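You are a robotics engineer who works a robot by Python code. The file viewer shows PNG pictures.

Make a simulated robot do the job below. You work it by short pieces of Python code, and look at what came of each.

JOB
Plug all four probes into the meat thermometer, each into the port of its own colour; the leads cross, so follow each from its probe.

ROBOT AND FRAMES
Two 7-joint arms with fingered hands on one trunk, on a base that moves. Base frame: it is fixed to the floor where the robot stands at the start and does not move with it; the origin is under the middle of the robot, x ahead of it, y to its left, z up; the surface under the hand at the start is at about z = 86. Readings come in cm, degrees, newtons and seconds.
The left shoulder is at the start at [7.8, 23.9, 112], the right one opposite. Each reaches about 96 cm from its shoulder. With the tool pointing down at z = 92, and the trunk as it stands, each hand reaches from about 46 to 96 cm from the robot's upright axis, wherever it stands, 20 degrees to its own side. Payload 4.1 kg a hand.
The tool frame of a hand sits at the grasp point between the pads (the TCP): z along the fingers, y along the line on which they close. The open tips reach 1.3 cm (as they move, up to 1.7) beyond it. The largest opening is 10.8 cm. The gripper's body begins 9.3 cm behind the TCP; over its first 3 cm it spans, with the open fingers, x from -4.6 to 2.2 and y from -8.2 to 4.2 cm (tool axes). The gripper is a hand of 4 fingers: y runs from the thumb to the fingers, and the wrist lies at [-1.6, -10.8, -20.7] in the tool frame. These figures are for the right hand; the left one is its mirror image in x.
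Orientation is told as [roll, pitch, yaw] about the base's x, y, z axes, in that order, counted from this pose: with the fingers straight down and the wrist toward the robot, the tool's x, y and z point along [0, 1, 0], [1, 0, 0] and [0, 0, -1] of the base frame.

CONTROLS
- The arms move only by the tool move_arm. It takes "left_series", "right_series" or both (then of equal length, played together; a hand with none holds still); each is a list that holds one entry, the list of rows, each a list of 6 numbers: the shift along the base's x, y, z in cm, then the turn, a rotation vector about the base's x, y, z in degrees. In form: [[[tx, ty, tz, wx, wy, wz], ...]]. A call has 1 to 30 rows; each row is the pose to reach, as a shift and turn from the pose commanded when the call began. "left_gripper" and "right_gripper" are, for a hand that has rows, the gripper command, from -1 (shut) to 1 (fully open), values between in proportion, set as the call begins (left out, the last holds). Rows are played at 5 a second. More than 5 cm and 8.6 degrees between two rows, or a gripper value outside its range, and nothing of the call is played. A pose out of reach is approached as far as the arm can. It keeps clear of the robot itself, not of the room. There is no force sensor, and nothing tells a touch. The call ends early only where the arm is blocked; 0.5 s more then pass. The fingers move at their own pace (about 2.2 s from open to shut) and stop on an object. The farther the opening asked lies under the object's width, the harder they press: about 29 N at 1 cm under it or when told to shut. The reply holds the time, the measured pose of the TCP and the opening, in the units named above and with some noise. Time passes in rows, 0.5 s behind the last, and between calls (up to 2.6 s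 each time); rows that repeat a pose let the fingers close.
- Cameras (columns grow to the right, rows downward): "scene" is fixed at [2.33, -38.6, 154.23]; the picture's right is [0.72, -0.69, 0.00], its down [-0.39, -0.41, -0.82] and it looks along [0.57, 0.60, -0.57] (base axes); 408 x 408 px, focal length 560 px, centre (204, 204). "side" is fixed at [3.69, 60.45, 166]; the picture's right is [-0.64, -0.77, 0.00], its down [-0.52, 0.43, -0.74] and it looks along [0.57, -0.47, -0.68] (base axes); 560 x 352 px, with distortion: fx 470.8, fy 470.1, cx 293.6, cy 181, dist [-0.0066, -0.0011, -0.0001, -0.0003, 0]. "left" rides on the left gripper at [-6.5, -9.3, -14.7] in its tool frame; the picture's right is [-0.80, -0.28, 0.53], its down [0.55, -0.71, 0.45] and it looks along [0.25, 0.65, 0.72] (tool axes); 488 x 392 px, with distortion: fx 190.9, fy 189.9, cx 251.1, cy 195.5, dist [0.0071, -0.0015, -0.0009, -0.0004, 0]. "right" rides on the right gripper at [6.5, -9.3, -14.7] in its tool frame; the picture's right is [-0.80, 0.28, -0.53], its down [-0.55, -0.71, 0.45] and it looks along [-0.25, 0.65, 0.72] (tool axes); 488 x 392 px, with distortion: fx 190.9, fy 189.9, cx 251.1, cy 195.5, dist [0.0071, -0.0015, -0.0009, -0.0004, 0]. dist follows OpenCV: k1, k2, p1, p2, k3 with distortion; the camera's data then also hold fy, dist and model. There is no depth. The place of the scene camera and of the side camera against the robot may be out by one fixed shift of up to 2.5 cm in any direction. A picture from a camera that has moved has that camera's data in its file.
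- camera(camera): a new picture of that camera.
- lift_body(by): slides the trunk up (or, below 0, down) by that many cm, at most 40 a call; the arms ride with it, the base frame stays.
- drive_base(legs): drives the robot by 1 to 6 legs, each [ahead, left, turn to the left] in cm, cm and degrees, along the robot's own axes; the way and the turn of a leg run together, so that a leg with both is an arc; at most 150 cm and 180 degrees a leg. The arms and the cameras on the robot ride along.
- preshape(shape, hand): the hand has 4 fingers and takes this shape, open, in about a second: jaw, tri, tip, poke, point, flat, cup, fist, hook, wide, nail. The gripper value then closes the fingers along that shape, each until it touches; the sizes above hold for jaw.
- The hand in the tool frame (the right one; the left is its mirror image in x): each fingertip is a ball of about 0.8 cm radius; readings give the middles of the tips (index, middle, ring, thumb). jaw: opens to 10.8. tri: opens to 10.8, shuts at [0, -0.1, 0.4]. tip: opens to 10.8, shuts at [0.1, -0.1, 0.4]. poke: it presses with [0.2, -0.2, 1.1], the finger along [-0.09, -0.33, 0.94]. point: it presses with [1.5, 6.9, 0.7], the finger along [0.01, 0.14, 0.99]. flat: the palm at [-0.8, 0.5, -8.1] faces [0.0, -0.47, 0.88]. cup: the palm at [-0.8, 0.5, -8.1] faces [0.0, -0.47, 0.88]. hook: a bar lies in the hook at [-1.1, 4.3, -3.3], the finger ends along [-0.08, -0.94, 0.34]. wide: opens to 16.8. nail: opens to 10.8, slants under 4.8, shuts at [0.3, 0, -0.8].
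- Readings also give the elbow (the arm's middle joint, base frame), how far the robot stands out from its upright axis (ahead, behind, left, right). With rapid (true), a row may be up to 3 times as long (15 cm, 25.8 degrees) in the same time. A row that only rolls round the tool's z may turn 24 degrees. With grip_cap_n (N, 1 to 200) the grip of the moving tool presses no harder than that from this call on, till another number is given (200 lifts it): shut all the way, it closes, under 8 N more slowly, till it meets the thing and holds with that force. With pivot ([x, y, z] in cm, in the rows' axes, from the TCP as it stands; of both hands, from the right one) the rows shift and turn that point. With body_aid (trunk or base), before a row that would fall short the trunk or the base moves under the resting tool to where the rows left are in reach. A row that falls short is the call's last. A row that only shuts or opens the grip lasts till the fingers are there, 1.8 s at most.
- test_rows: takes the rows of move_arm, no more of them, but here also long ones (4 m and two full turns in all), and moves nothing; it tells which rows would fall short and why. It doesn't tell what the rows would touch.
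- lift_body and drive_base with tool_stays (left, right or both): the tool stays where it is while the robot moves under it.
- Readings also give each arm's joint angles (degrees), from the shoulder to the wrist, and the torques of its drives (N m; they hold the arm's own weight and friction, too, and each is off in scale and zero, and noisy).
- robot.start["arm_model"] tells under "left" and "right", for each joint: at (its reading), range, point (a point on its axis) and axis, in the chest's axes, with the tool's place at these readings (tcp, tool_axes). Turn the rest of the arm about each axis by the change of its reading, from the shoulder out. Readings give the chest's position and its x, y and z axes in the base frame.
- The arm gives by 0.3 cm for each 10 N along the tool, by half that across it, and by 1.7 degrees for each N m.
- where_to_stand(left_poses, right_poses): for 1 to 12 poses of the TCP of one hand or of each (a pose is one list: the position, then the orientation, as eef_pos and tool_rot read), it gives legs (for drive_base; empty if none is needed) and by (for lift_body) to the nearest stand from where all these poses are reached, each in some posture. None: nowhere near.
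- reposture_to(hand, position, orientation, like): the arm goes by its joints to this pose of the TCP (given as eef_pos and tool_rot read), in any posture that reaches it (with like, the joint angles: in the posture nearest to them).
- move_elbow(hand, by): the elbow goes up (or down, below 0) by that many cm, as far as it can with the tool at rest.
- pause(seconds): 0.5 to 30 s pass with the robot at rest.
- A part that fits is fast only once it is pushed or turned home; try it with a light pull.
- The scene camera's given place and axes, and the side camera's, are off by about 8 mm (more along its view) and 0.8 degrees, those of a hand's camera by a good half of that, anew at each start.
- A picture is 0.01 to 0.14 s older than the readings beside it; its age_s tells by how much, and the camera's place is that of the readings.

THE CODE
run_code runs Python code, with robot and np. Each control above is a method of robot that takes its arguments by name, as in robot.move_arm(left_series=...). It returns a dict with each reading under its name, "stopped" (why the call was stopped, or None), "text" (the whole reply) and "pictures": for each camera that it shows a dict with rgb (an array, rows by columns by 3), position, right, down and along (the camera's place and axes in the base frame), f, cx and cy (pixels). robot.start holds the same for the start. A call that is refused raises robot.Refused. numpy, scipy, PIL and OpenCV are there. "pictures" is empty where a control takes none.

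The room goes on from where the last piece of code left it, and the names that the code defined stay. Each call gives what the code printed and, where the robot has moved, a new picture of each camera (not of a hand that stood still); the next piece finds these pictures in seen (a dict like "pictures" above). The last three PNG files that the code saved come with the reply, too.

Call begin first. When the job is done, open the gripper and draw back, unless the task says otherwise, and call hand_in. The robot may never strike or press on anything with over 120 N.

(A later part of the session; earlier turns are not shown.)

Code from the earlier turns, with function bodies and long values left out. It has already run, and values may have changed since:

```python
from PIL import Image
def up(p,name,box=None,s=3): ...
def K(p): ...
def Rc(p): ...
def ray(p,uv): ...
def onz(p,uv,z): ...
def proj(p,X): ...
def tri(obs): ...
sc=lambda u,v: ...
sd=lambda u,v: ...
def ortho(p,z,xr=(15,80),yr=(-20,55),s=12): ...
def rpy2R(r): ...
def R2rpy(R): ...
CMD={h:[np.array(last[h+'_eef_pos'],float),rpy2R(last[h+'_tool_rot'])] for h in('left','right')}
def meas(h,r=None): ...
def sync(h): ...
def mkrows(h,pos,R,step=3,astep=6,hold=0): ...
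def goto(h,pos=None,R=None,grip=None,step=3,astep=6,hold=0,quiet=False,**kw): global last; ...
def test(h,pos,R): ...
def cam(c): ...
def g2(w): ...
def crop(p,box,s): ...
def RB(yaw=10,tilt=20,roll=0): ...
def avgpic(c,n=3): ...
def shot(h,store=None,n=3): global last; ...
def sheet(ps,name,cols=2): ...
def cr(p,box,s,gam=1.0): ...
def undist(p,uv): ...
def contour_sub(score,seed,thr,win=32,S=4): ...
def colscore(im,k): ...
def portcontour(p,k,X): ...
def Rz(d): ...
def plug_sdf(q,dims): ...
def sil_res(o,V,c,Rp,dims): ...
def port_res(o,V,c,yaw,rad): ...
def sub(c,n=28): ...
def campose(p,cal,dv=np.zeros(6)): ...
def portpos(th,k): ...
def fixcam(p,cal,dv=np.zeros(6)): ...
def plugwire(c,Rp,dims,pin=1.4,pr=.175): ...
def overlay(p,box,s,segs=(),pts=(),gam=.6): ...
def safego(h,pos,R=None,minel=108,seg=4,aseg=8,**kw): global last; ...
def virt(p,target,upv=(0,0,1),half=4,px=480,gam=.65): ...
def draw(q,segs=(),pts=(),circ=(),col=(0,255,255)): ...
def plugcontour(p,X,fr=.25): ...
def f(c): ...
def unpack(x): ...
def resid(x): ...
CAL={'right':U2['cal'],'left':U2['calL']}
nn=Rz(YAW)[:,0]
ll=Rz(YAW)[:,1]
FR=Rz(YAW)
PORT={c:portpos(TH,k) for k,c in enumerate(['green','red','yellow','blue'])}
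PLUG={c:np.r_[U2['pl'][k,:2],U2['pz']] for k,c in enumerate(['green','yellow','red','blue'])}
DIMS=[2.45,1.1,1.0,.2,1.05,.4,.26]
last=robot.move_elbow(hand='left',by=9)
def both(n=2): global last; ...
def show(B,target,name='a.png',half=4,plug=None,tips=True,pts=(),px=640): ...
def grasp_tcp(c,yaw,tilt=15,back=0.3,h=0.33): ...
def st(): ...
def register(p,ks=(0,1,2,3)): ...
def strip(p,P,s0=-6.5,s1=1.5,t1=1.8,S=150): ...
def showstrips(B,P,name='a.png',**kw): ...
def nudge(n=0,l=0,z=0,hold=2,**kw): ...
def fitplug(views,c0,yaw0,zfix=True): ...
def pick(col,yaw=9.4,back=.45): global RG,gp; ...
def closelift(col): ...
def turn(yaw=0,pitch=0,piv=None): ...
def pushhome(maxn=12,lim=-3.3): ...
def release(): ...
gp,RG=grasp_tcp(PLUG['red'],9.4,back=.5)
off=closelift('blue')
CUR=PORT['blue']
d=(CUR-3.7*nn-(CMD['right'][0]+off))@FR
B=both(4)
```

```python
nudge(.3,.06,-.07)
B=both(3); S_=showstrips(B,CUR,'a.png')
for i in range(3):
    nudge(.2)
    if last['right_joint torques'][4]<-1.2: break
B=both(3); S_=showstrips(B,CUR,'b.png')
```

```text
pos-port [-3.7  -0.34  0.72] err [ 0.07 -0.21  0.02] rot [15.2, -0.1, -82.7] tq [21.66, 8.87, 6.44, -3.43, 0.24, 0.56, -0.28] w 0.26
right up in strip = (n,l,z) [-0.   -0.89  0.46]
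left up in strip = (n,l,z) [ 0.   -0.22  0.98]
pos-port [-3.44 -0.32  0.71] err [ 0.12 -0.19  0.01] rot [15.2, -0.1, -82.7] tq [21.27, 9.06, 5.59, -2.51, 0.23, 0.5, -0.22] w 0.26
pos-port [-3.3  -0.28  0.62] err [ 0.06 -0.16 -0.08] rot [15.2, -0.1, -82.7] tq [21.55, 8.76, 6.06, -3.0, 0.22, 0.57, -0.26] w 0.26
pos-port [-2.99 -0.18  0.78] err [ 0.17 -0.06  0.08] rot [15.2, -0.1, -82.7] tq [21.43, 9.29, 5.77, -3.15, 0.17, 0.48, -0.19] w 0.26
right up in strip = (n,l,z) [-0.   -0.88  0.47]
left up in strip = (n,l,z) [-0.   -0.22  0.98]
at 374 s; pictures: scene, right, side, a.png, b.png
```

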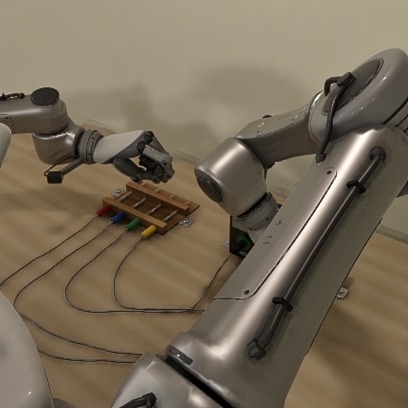

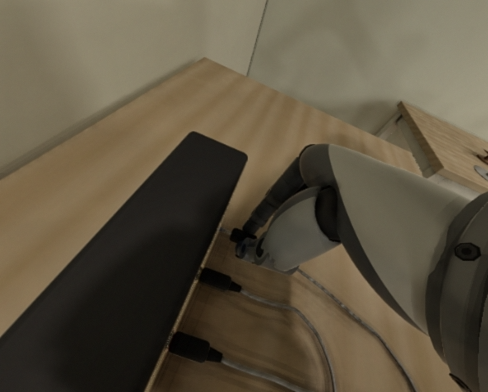

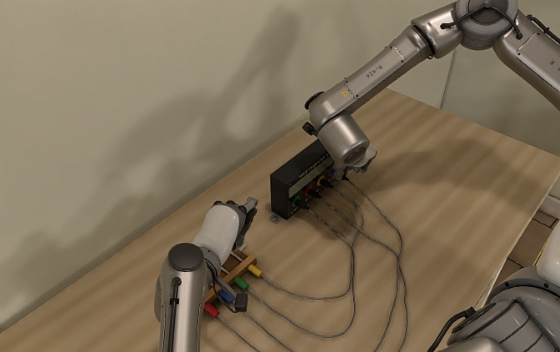

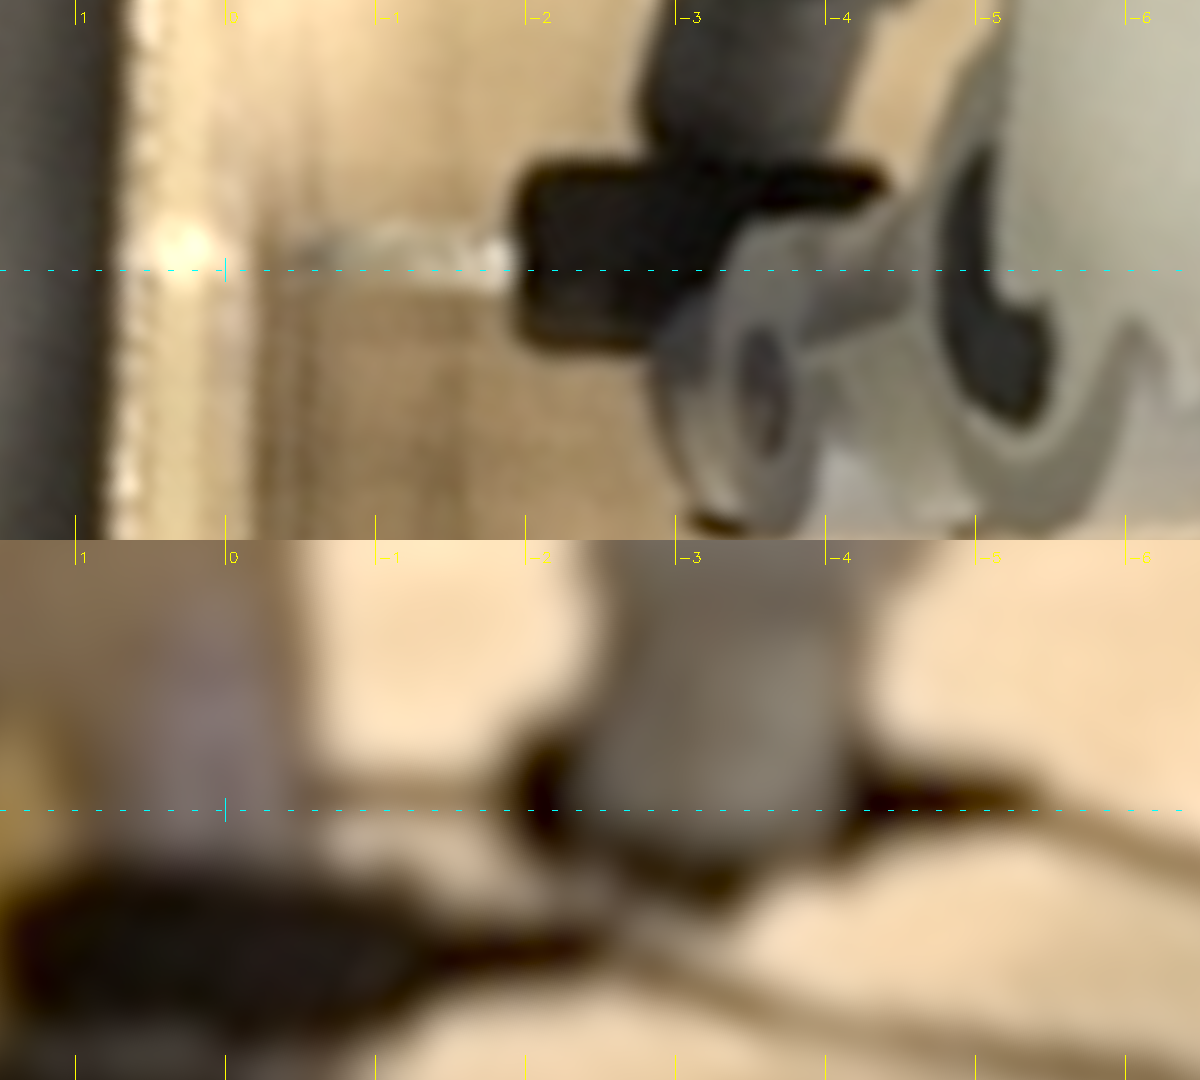

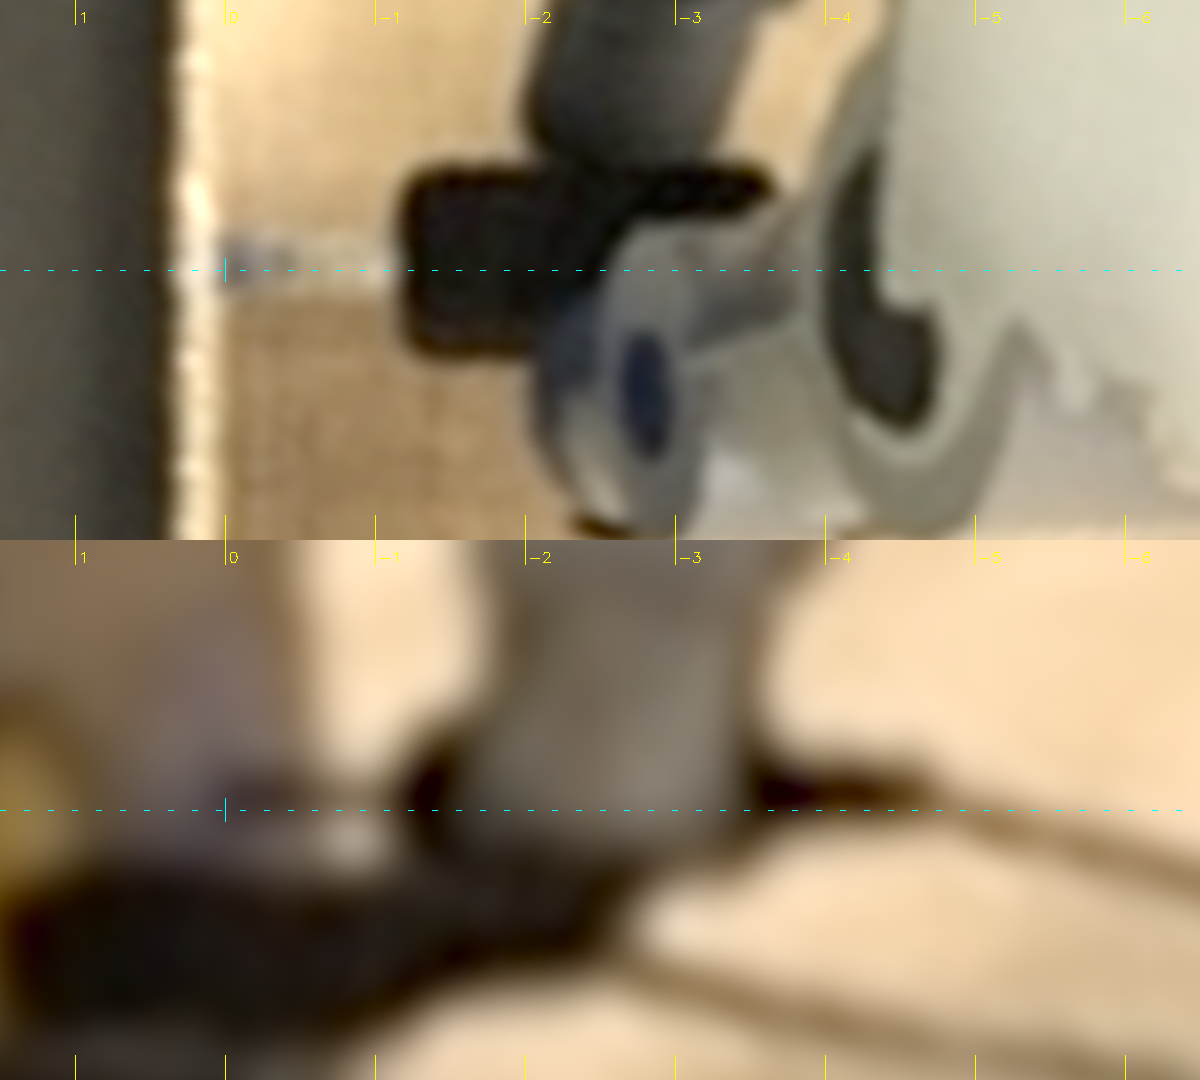

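```python
pushhome()
```

```text
pos-port [-3.02 -0.2   0.78] err [ 0.15 -0.07  0.08] rot [15.2, -0.1, -82.7] tq [21.25, 8.52, 5.95, -3.88, 0.08, 0.5, -0.16] w 0.21
pos-port [-2.83 -0.37  0.66] err [ 0.13 -0.25 -0.04] rot [15.0, -0.1, -82.5] tq [22.13, 9.71, 4.95, -4.29, -0.74, 0.39, -0.07] w 0.07
pos-port [-2.88 -0.29  0.77] err [-0.11 -0.17  0.07] rot [14.9, -0.1, -82.5] tq [21.44, 9.74, 5.04, -5.59, -1.56, -0.15, 0.01] w 0.03
pos-port [-2.8  -0.34  0.95] err [-0.23 -0.21  0.25] rot [14.9, -0.1, -82.5] tq [22.22, 10.74, 4.46, -6.34, -2.31, -0.46, 0.19] w 0.03
pos-port [-2.18 -0.29  0.7 ] err [ 0.19 -0.16 -0.  ] rot [15.3, -0.1, -82.6] tq [22.53, 8.43, 5.23, -3.77, 0.05, 0.41, -0.26] w 0.11
pos-port [-1.94 -0.51  0.61] err [ 0.22 -0.38 -0.09] rot [15.2, -0.1, -82.5] tq [22.2, 9.09, 5.92, -4.21, -0.22, 0.31, -0.1] w 0.19
pos-port [-1.85 -0.29  0.69] err [ 0.18 -0.17 -0.01] rot [15.2, -0.1, -82.5] tq [22.08, 9.13, 6.14, -3.4, -0.23, 0.4, -0.21] w 0.16
pos-port [-1.82 -0.31  0.61] err [ 0.07 -0.18 -0.09] rot [15.2, -0.1, -82.5] tq [22.5, 8.62, 6.22, -3.9, 0.02, 0.55, -0.2] w 0.21
pos-port [-1.62 -0.41  0.69] err [ 0.12 -0.28 -0.01] rot [15.2, -0.1, -82.5] tq [21.89, 9.52, 5.26, -3.09, -0.27, 0.41, -0.19] w 0.21
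pos-port [-1.54 -0.27  0.65] err [ 0.07 -0.15 -0.05] rot [15.2, -0.1, -82.5] tq [22.16, 8.38, 5.87, -3.85, -0.24, 0.26, -0.12] w 0.13
pos-port [-1.48 -0.32  0.63] err [-0.01 -0.2  -0.07] rot [15.2, -0.1, -82.5] tq [22.71, 9.68, 6.11, -3.57, -0.26, 0.35, -0.17] w 0.01
pos-port [-1.3  -0.36  0.82] err [ 0.03 -0.24  0.12] rot [15.2, -0.1, -82.5] tq [22.3, 9.05, 5.48, -3.4, -0.27, 0.29, -0.18] w 0.07
pos-port [-1.   -0.36  0.73] err [ 0.19 -0.24  0.03] rot [15.2, -0.1, -82.5] tq [21.99, 8.75, 5.21, -4.18, -0.4, 0.25, -0.12] w 0.01
right up in strip = (n,l,z) [-0.   -0.89  0.46]
left up in strip = (n,l,z) [-0.   -0.22  0.98]
at 388 s; pictures: scene, right, side, b.png
```

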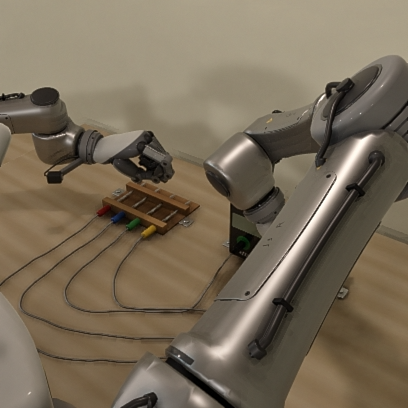

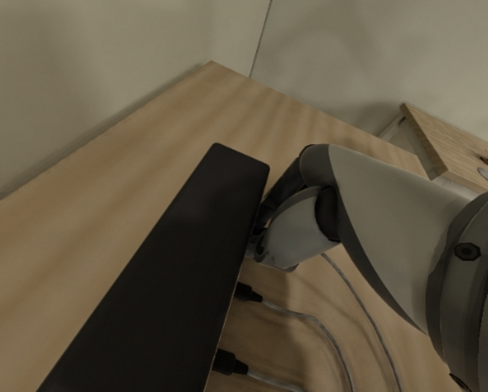

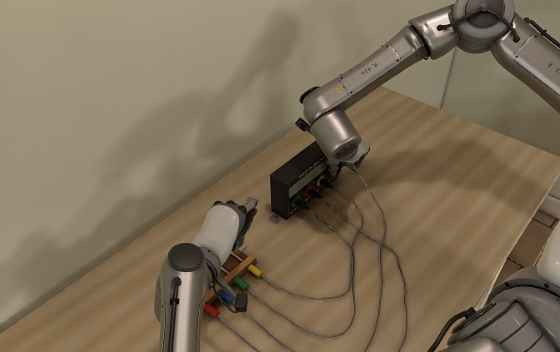

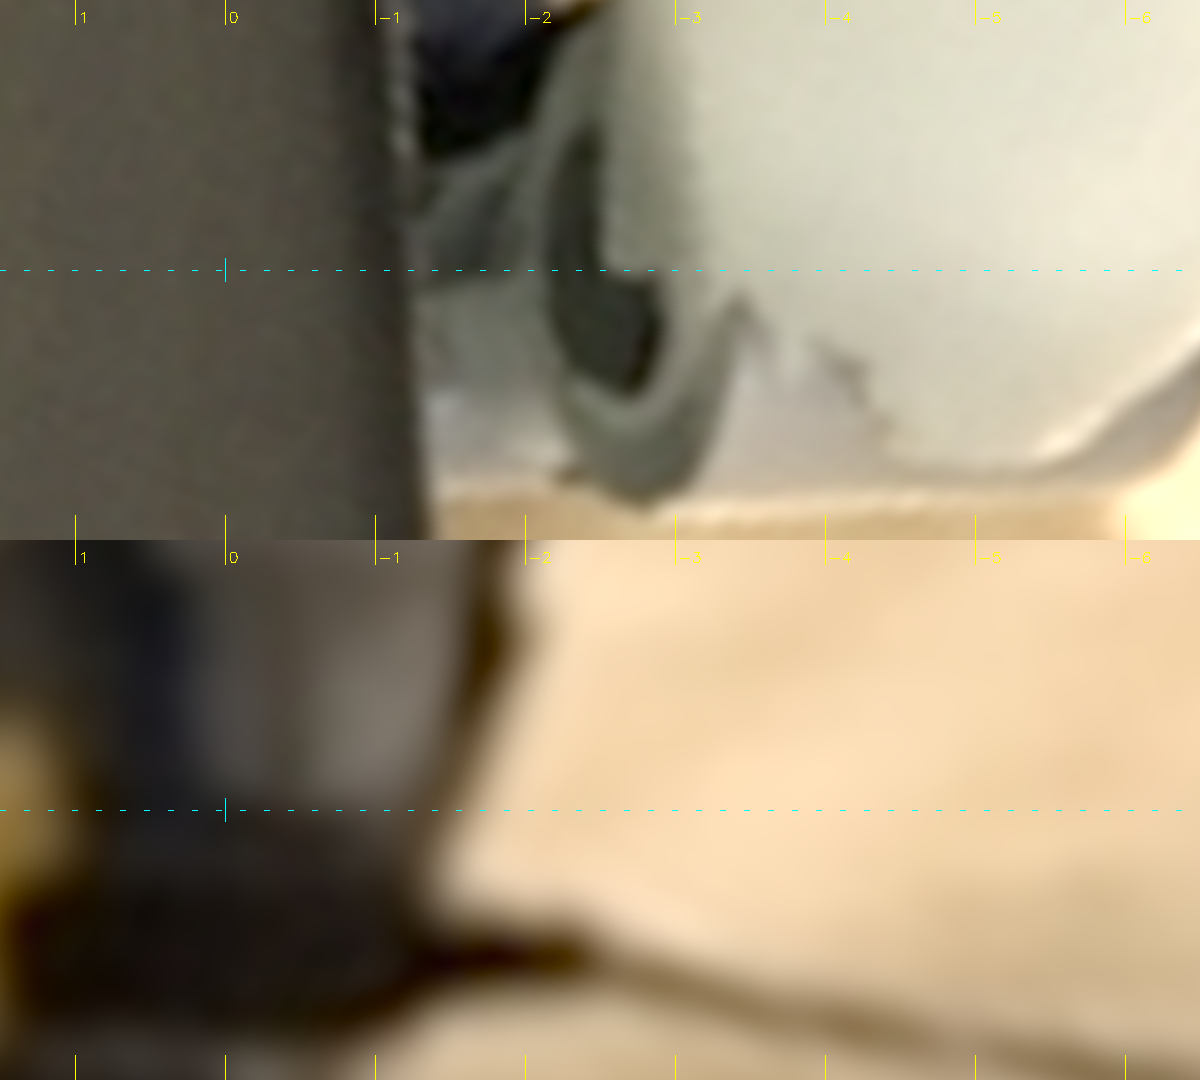

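```python
B=both(4); show(B,CUR-1.5*nn+[0,0,1],'a.png',half=6,tips=False,pts=[CUR]); print(last['right_fingertips'])
s=avgpic('side',4); Image.fromarray(cr(s,(290,130,400,220),8,.7).astype(np.uint8)).save('b.png')
```

```text
[[0.24, 0.62, 0.51], [-0.86, -0.17, -6.38], [-2.79, -0.38, -7.05], [0.04, -1.2, 0.33]]
at 389 s; pictures: scene, side, a.png, b.png
```

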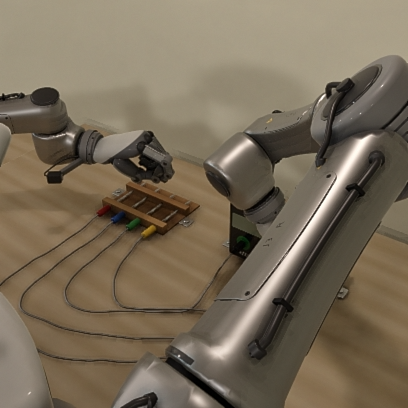

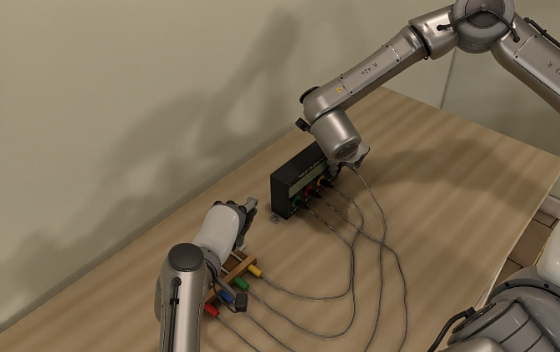

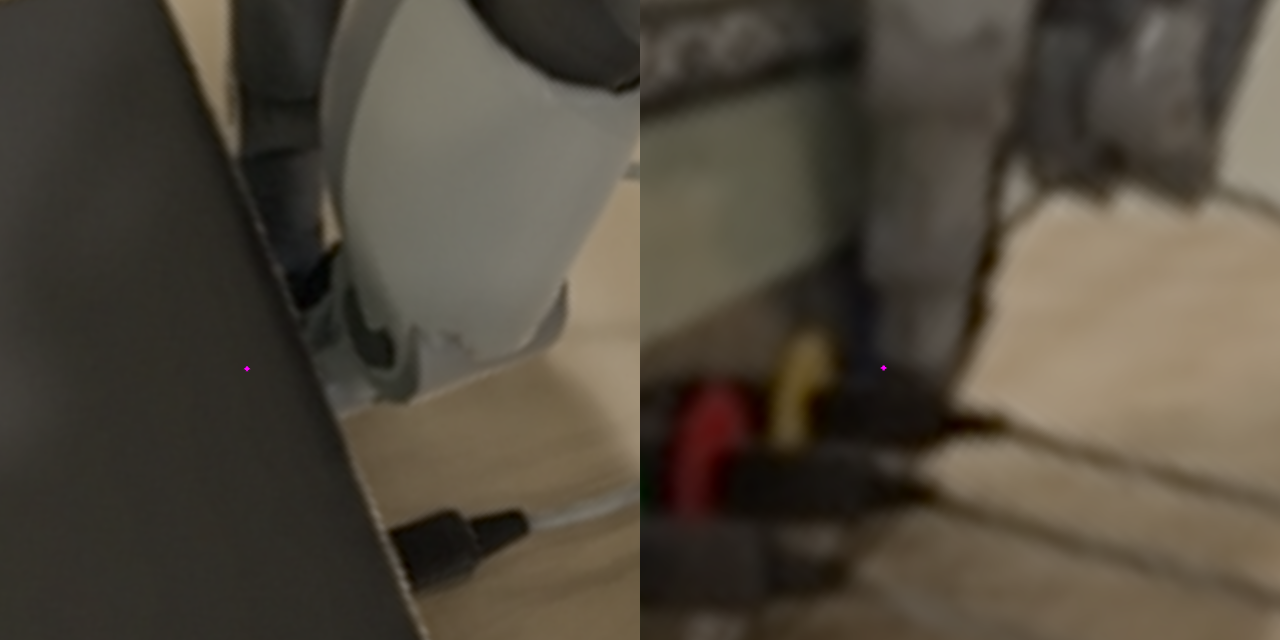

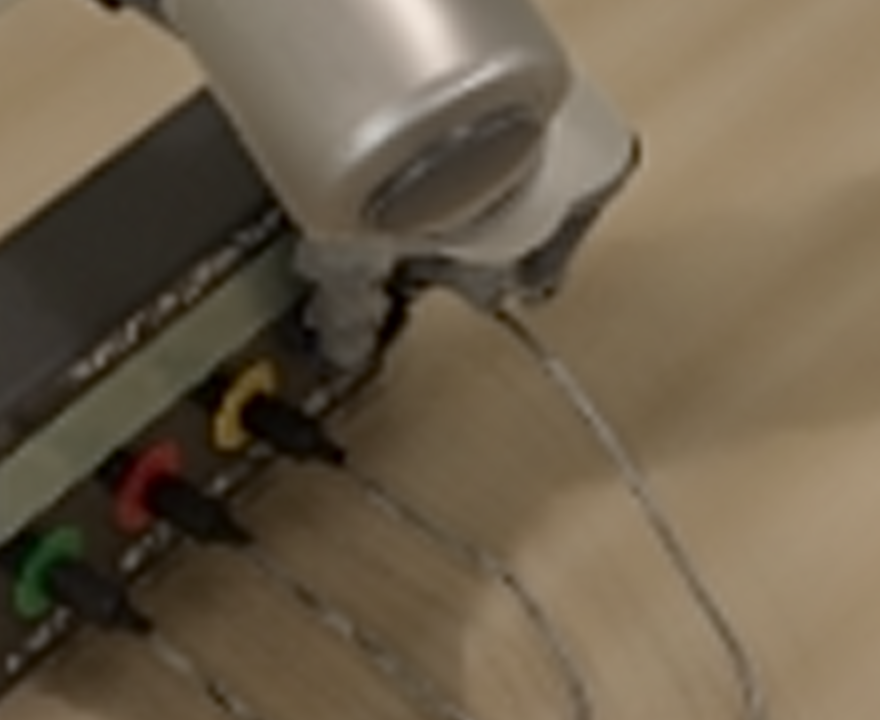

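```python
goto('right',CMD['right'][0]-2.0*nn,step=.4,quiet=True,grip=-1,grip_cap_n=14)
goto('right',CMD['right'][0]-5.0*nn-0.8*ll,step=.6,hold=3,quiet=True); st()
B=both(4); tp=B['right']['tp']; show(B,tp+[0,0,0],'a.png',half=5,tips=True,pts=[CUR])
```

```text
z 90.75 err [ 0.02 -0.21  0.03] tq [20.3, 7.62, 5.47, -2.67, 0.34, 0.58, -0.26] tips [0.12 0.61 0.48] [ 0.05 -1.21  0.42] w 0.01
at 394 s; pictures: scene, right, side, a.png
```

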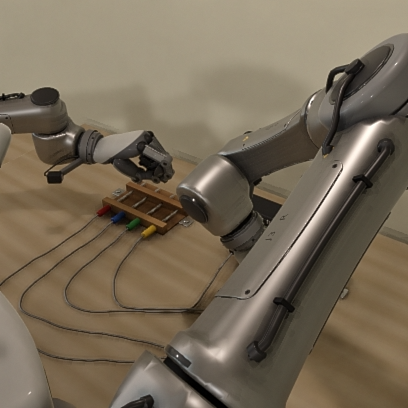

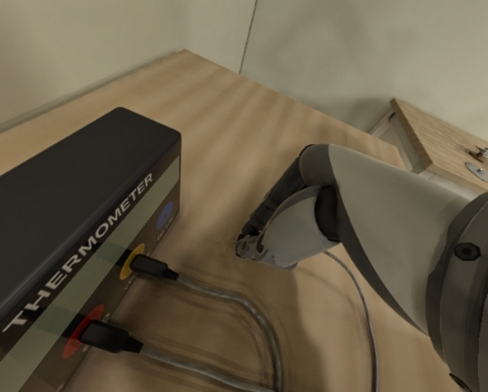

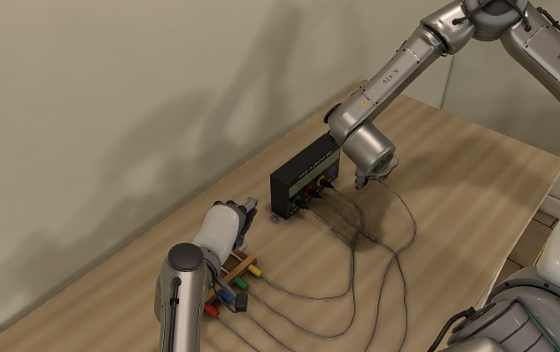

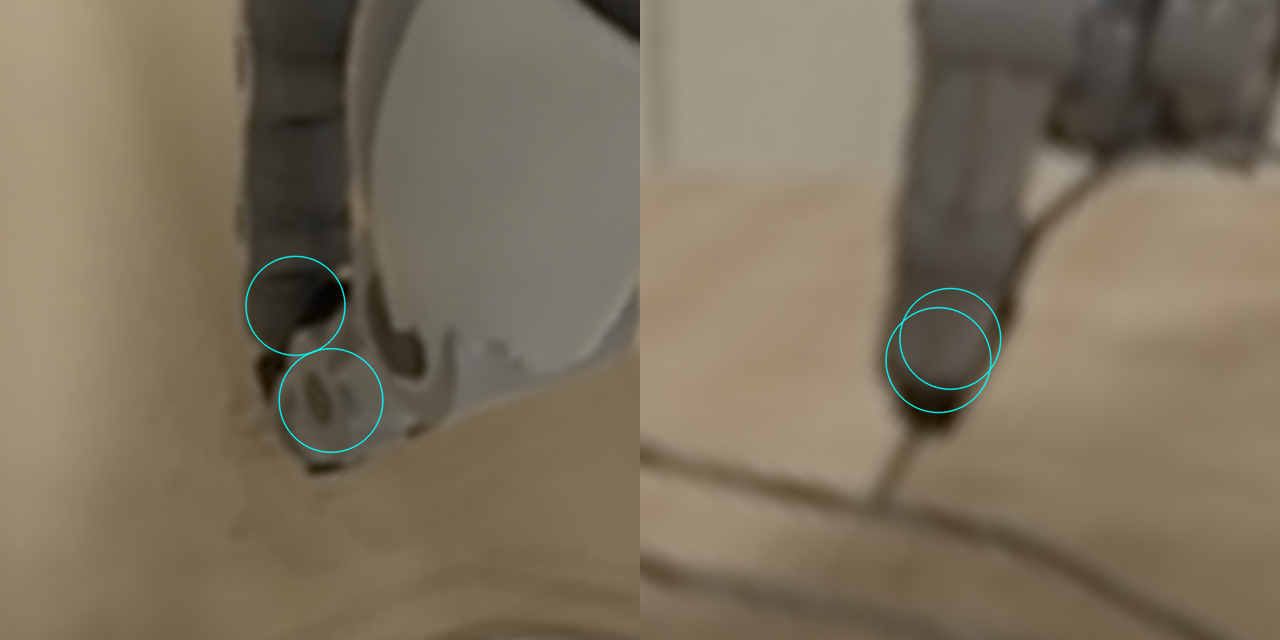

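```python
p0=CMD['right'][0]-1.5*nn-0.5*ll
goto('right',p0,step=.6,quiet=True,grip=-1,grip_cap_n=8)
p1=p0.copy(); p1[2]=87.27+(2.54-0.69)
goto('right',p1,step=.4,hold=1,quiet=True); st()
for th in (55,45,35,25,18):
    q=p1+nn*(-2.85*np.cos(np.radians(th))+1.3); q[2]=87.27+2.85*np.sin(np.radians(th))-0.69
    goto('right',q,step=.3,quiet=True); st()
B=both(4); tp=B['right']['tp']; show(B,tp+[0,0,0],'a.png',half=5,tips=True)
```

```text
z 89.1 err [ 0.31 -0.22 -0.02] tq [19.6, 8.24, 6.07, -2.44, 0.38, 0.61, -0.22] tips [0.11 0.56 0.53] [-0.07 -1.45  0.37] w 0.01
  z 88.88 err [ 0.37 -0.07 -0.03] tq [19.66, 8.73, 5.35, -1.85, 0.25, 0.43, -0.23] tips [0.11 0.56 0.53] [-0.07 -1.45  0.37] w 0.01
  z 88.69 err [ 0.17 -0.03  0.09] tq [18.85, 7.61, 5.4, -2.29, 0.39, 0.3, -0.4] tips [0.31 0.54 0.47] [-0.07 -1.45  0.37] w 0.01
  z 88.36 err [ 0.17 -0.12  0.15] tq [18.99, 7.37, 5.91, -1.68, 0.43, 0.14, -0.34] tips [0.37 0.49 0.48] [-0.03 -1.27  0.46] w 0.01
  z 87.79 err [ 0.23 -0.12  0.01] tq [19.81, 8.0, 4.79, -1.57, 0.42, 0.66, -0.32] tips [0.24 0.26 0.35] [-0.03 -1.27  0.46] w 0.01
  z 87.57 err [ 0.09 -0.22  0.11] tq [18.36, 8.39, 4.91, -1.71, 0.4, 0.36, -0.29] tips [0.24 0.26 0.35] [-0.01 -1.4   0.33] w 0.01
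at 401 s; pictures: scene, right, side, a.png
```

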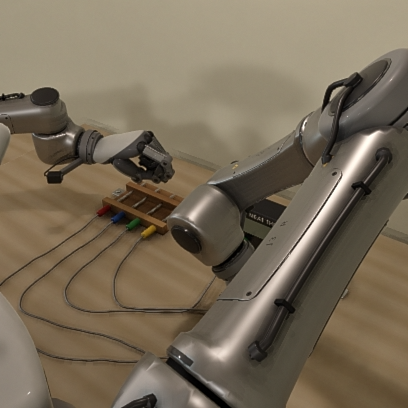

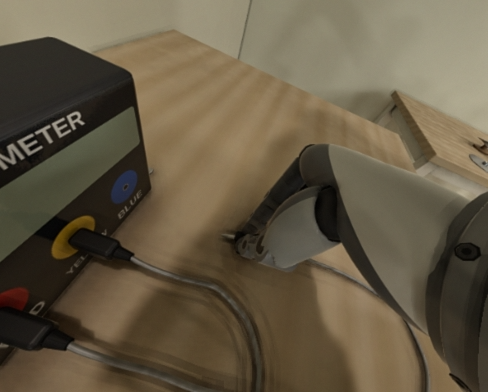

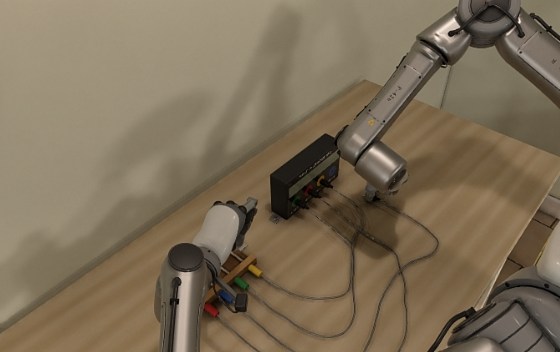

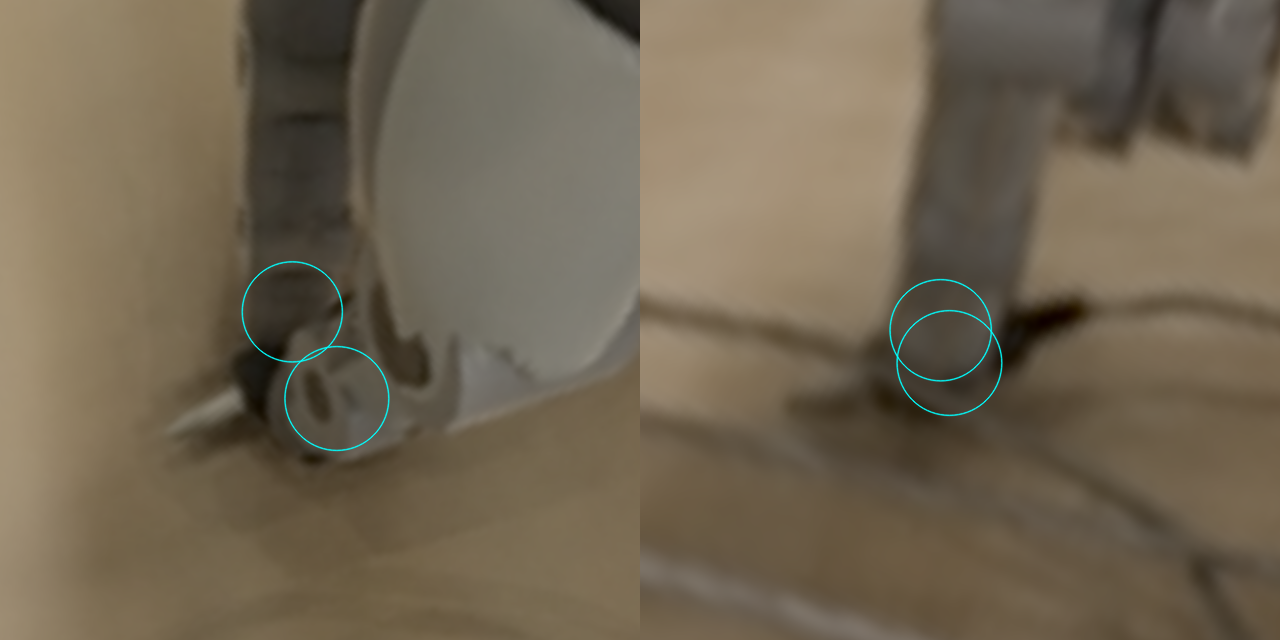

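```python
q=CMD['right'][0].copy(); q[2]=87.33
goto('right',q,step=.15,hold=1,quiet=True); st()
goto('right',grip=g2(2.6),hold=8,quiet=True); st()
c0=CMD['right'][0].copy()+0.6*nn; c0[2]=86.58
goto('right',CMD['right'][0]+[0,0,3],step=.6,quiet=True)
V=[]
for pos in(c0+FR@[-1.5,-4,9.4],c0+FR@[-6,-6,7.4]):
    goto('right',pos,RG,step=2,hold=3); V.append(fixcam(shot('right',None,2),CAL['right']))
L=fixcam(avgpic('left',5),CAL['left'])
ims=[draw(virt(p,c0,upv=nn,half=5,px=560),plugwire(c0,Rz(9.4),DIMS)) for p in V]+[draw(virt(L,c0,half=5,px=560),plugwire(c0,Rz(9.4),DIMS))]
sheet(ims,'a.png',3)
```

```text
z 87.45 err [ 0.07 -0.32  0.12] tq [17.83, 6.94, 4.57, -2.08, 0.21, 0.09, -0.29] tips [0.25 0.43 0.37] [-0.03 -1.22  0.36] w 0.01
  z 87.32 err [ 0.18 -0.25 -0.01] tq [19.1, 7.05, 5.41, -1.41, 0.34, 0.0, -0.41] tips [-0.02  2.12  0.4 ] [-0.1  -2.07  0.32] w 2.49
right pos [51.99 -9.34 96.02] err [ 0.24 -0.22  0.04] rot [ 15.2  -0.2 -80.7] rerr [-0.16 -0.23 -0.1 ] w 2.55 stopped None
right pos [ 47.82 -11.99  94.  ] err [ 0.18 -0.16  0.02] rot [ 15.2  -0.2 -80.7] rerr [-0.16 -0.23 -0.1 ] w 2.55 stopped None
at 412 s; pictures: scene, right, side, a.png
```

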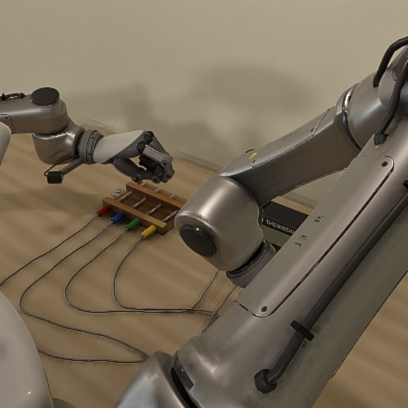

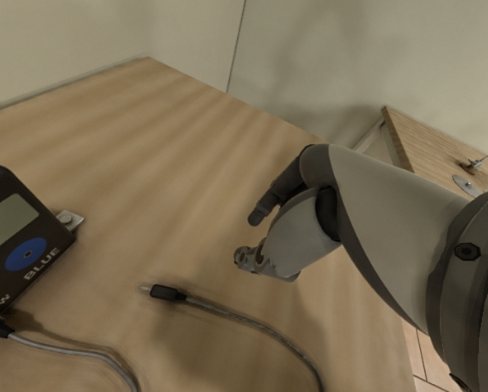

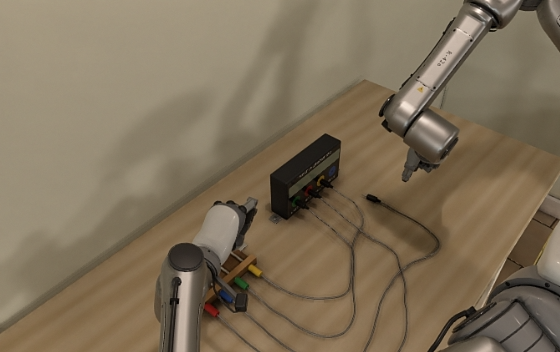

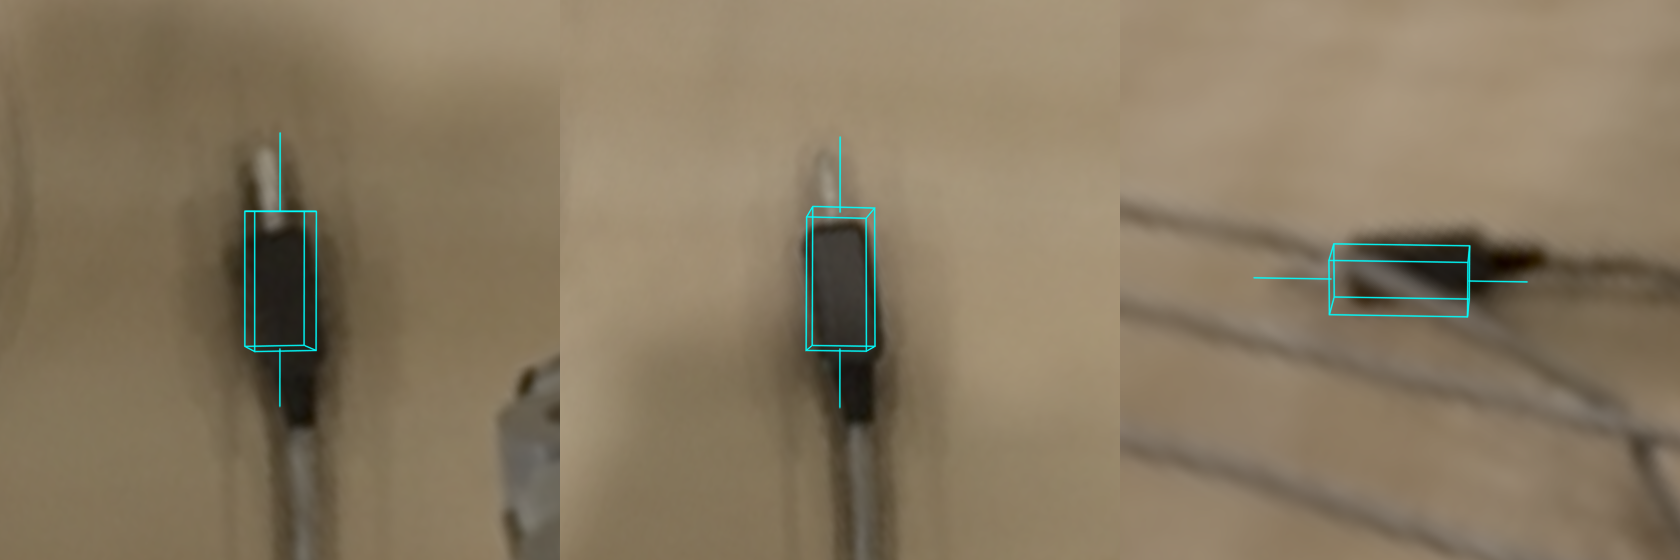

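```python
goto('right',[50,-16,95],RB(45,25),step=2,hold=3); V.append(fixcam(shot('right',None,3),CAL['right']))
goto('right',[56,-14,94],RB(60,25),step=2,hold=3); V.append(fixcam(shot('right',None,3),CAL['right']))
c1=c0-0.3*nn-0.1*ll
ims=[draw(virt(p,c1,half=3.5,px=480),plugwire(c1,Rz(17),DIMS)) for p in V]
ims+= [virt(V[2],PORT['blue'],half=2.5,px=480),virt(V[3],PORT['blue'],half=2.5,px=480)]
sheet(ims,'a.png',3)
```

```text
right pos [ 50.2  -16.17  95.09] err [ 0.2  -0.17  0.09] rot [ 25.2  -0.2 -45.1] rerr [-0.   -0.28 -0.1 ] w 2.56 stopped None
right pos [ 56.2  -14.12  94.08] err [ 0.2  -0.12  0.08] rot [ 25.1  -0.2 -30.4] rerr [-0.01 -0.22 -0.4 ] w 2.56 stopped None
at 418 s; pictures: scene, right, side, a.png
```

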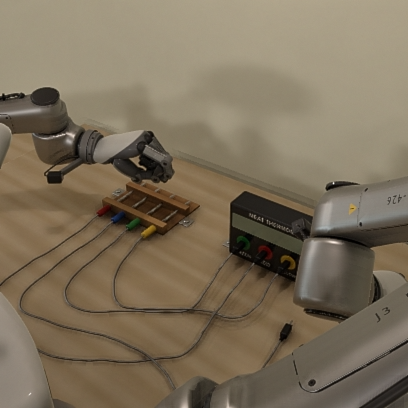

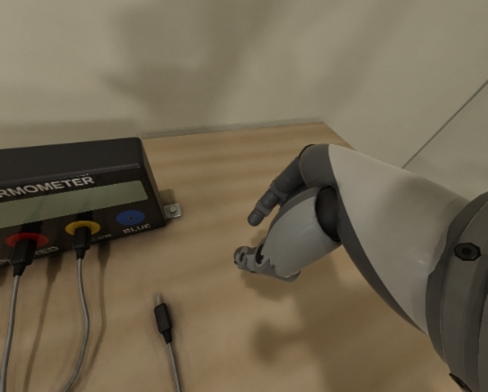

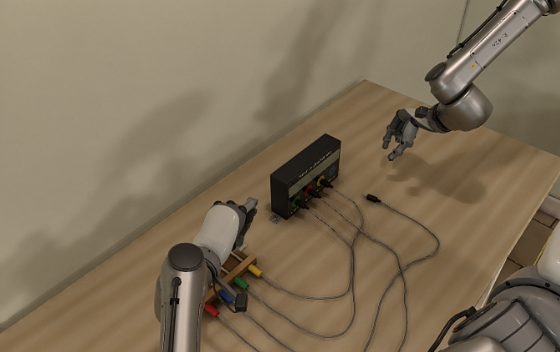

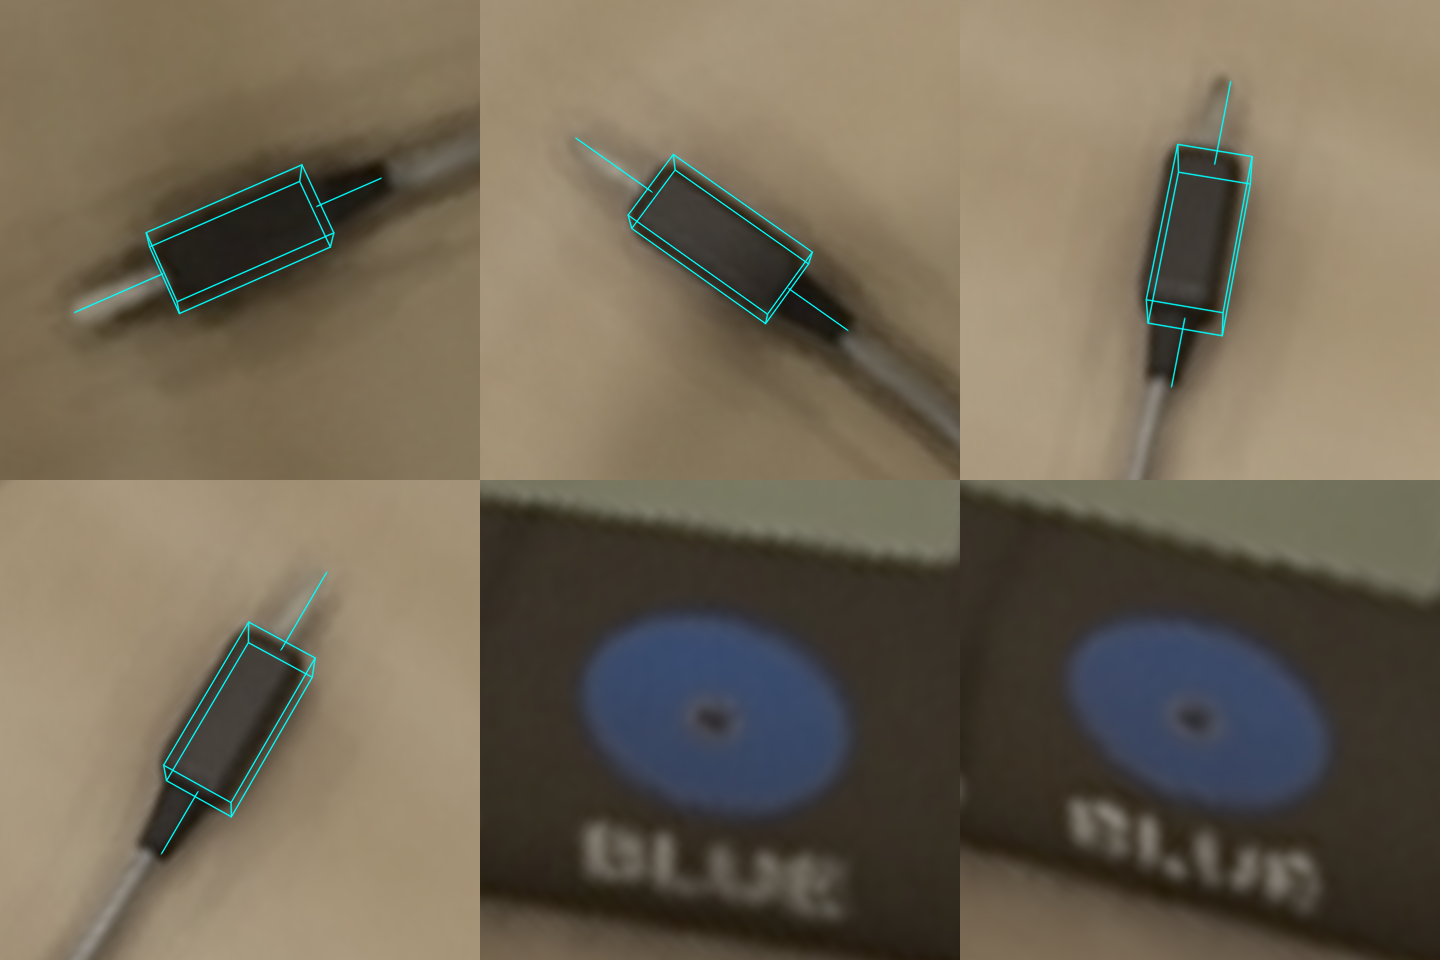

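```python
last=robot.move_elbow(hand='left',by=6); print(last['left_elbow'])
ok=safego('left',[54,15,96.5],[0,-48,-62],minel=107,seg=3)
PLUG['blue']=c1+0.04*ll
goto('right',[50,-10,96],RB(16,15),step=2,quiet=True)
gp,RG=grasp_tcp(PLUG['blue'],16,back=.4); gp[2]=87.27
goto('right',gp+[0,0,6],RG,step=2,grip=g2(2.0),quiet=True)
goto('right',gp+[0,0,1.2],RG,step=1.2,hold=3)
goto('right',gp+[0,0,.3],RG,step=.4,hold=1,quiet=True); st()
goto('right',gp+[0,0,.08],RG,step=.2,hold=3,quiet=True); st()
B=both(); show(B,PLUG['blue']+[0,0,.8],plug=(PLUG['blue'],Rz(17)))
```

```text
[15.81, 61.26, 108.87]
left pos [54.06 15.08 96.49] err [ 0.06  0.08 -0.01] rot [ -0.2 -48.  -61.8] rerr [-0.06  0.12  0.05] w 0.0 stopped None
 elbow [21.4, 59.78, 109.41] joints [38.5, 82.1, -42.5, 132.3, 141.9, -4.6, -58.3]
right pos [51.97 -5.37 88.57] err [ 0.16 -0.14  0.1 ] rot [ 15.2  -0.4 -74.2] rerr [-0.33 -0.3  -0.2 ] w 1.98 stopped None
  z 87.5 err [ 0.19 -0.07 -0.07] tq [19.03, 7.49, 5.02, -1.47, 0.28, 0.55, -0.27] tips [0.14 1.78 0.47] [-0.09 -1.87  0.25] w 1.98
  z 87.42 err [ 0.27 -0.19  0.07] tq [19.25, 7.16, 5.43, -1.54, 0.25, 0.67, -0.28] tips [0.14 1.78 0.47] [-0.09 -1.87  0.25] w 1.98
at 431 s; pictures: scene, right, left, side, a.png
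```

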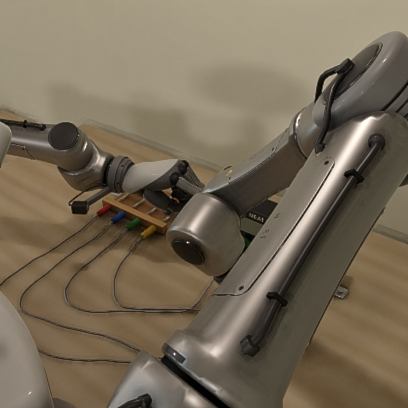

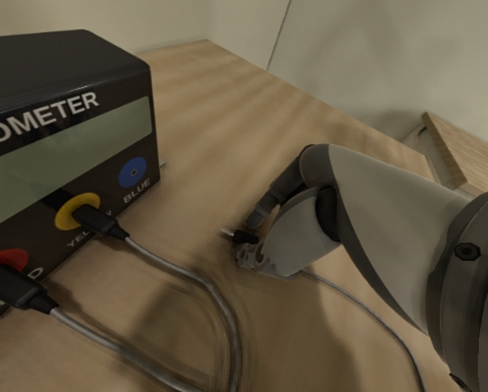

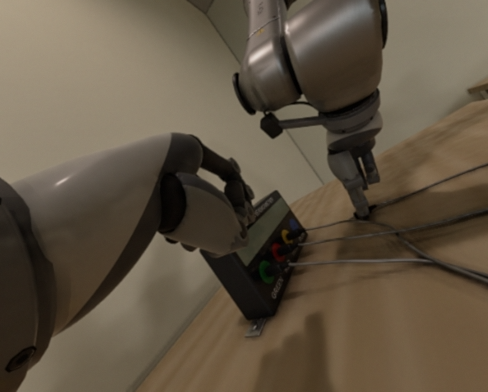

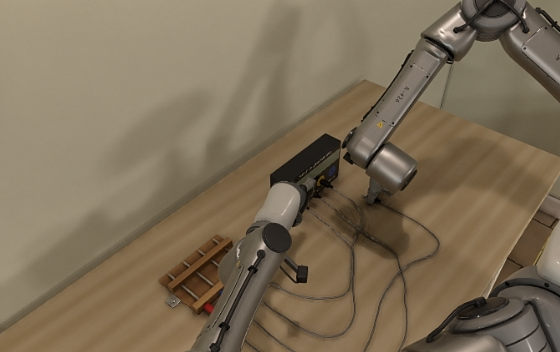

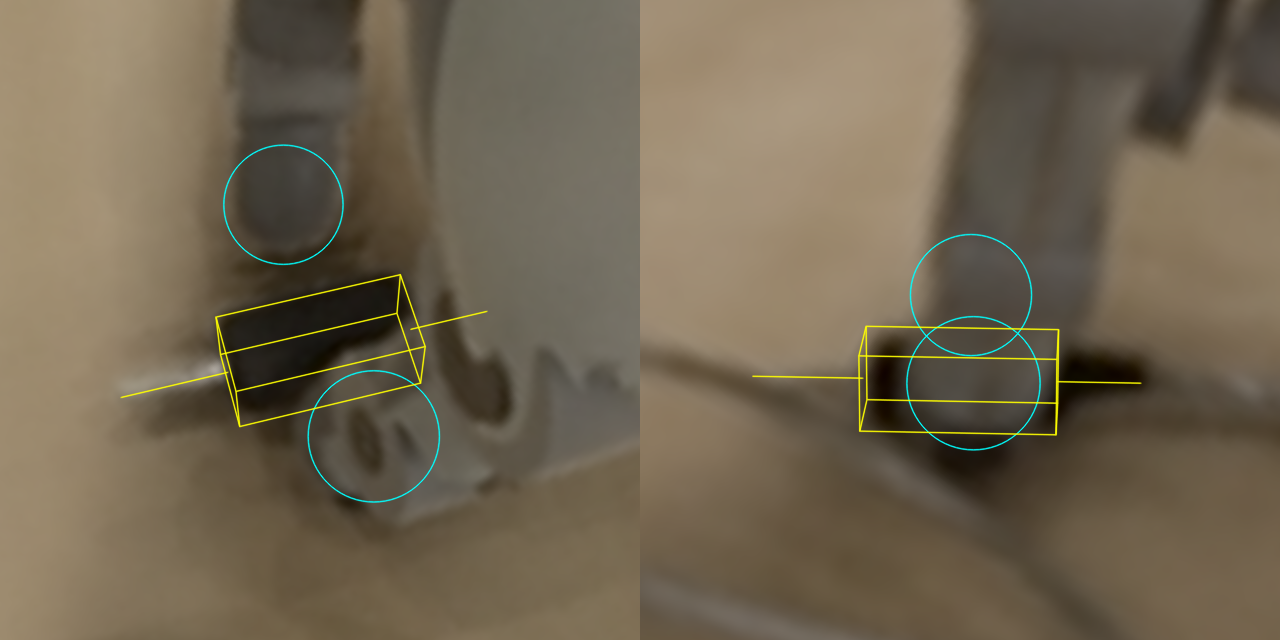

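```python
n16,l16=Rz(16)[:,0],Rz(16)[:,1]
gp=gp-0.17*n16+0.16*l16
goto('right',gp+[0,0,.08],RG,step=.2,hold=1,quiet=True)
goto('right',gp+[0,0,.02],RG,step=.2,hold=2,quiet=True); st()
goto('right',grip=-1,hold=10,grip_cap_n=8,quiet=True); st()
goto('right',grip=-1,hold=5,grip_cap_n=19,quiet=True); st()
goto('right',gp+[0,0,3.46],step=.6,hold=2,quiet=True); st()
off=(PLUG['blue']+[0,0,3.44]+2.65*Rz(17)[:,0])-CMD['right'][0]
piv=CMD['right'][0].copy(); Rd=Rz(-8.2)
goto('right',None,Rd@CMD['right'][1],astep=2,quiet=True); off=Rd@off
d=(CUR-3.7*nn-(CMD['right'][0]+off))@FR; print(d)
goto('right',CMD['right'][0]+FR@d,step=.8,hold=3); st()
B=both(4); S_=showstrips(B,CUR,'b.png',s0=-9,s1=1,S=120)
```

```text
z 87.22 err [ 0.06 -0.16 -0.07] tq [19.05, 8.45, 4.87, -1.59, 0.2, 0.53, -0.26] tips [0.14 1.78 0.47] [-0.09 -1.87  0.25] w 1.98
  z 87.39 err [ 0.3  -0.25  0.1 ] tq [18.86, 7.89, 4.86, -1.38, 0.29, 0.59, -0.2] tips [0.1  1.15 0.41] [-0.04 -1.4   0.34] w 0.94
  z 87.39 err [ 0.31 -0.25  0.1 ] tq [18.29, 6.9, 4.55, -1.4, 0.29, 0.71, -0.19] tips [0.06 1.05 0.53] [-0.04 -1.27  0.33] w 0.8
  z 90.66 err [ 0.2  -0.26 -0.07] tq [18.35, 7.33, 5.03, -2.48, 0.25, 0.61, -0.24] tips [0.06 1.05 0.53] [-0.04 -1.27  0.33] w 0.8
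[ 4.46  1.61 -0.  ]
right pos [55.91 -2.86 90.63] err [ 0.18 -0.06 -0.1 ] rot [ 15.3  -0.3 -82.5] rerr [-0.26 -0.34 -0.3 ] w 0.8 stopped None
  z 90.63 err [ 0.17 -0.09 -0.1 ] tq [20.87, 9.05, 5.32, -3.15, 0.17, 0.5, -0.21] tips [0.06 1.05 0.53] [-0.04 -1.27  0.33] w 0.8
right up in strip = (n,l,z) [-0.   -0.88  0.48]
left up in strip = (n,l,z) [ 0.   -0.28  0.96]
at 443 s; pictures: scene, right, side, b.png
```

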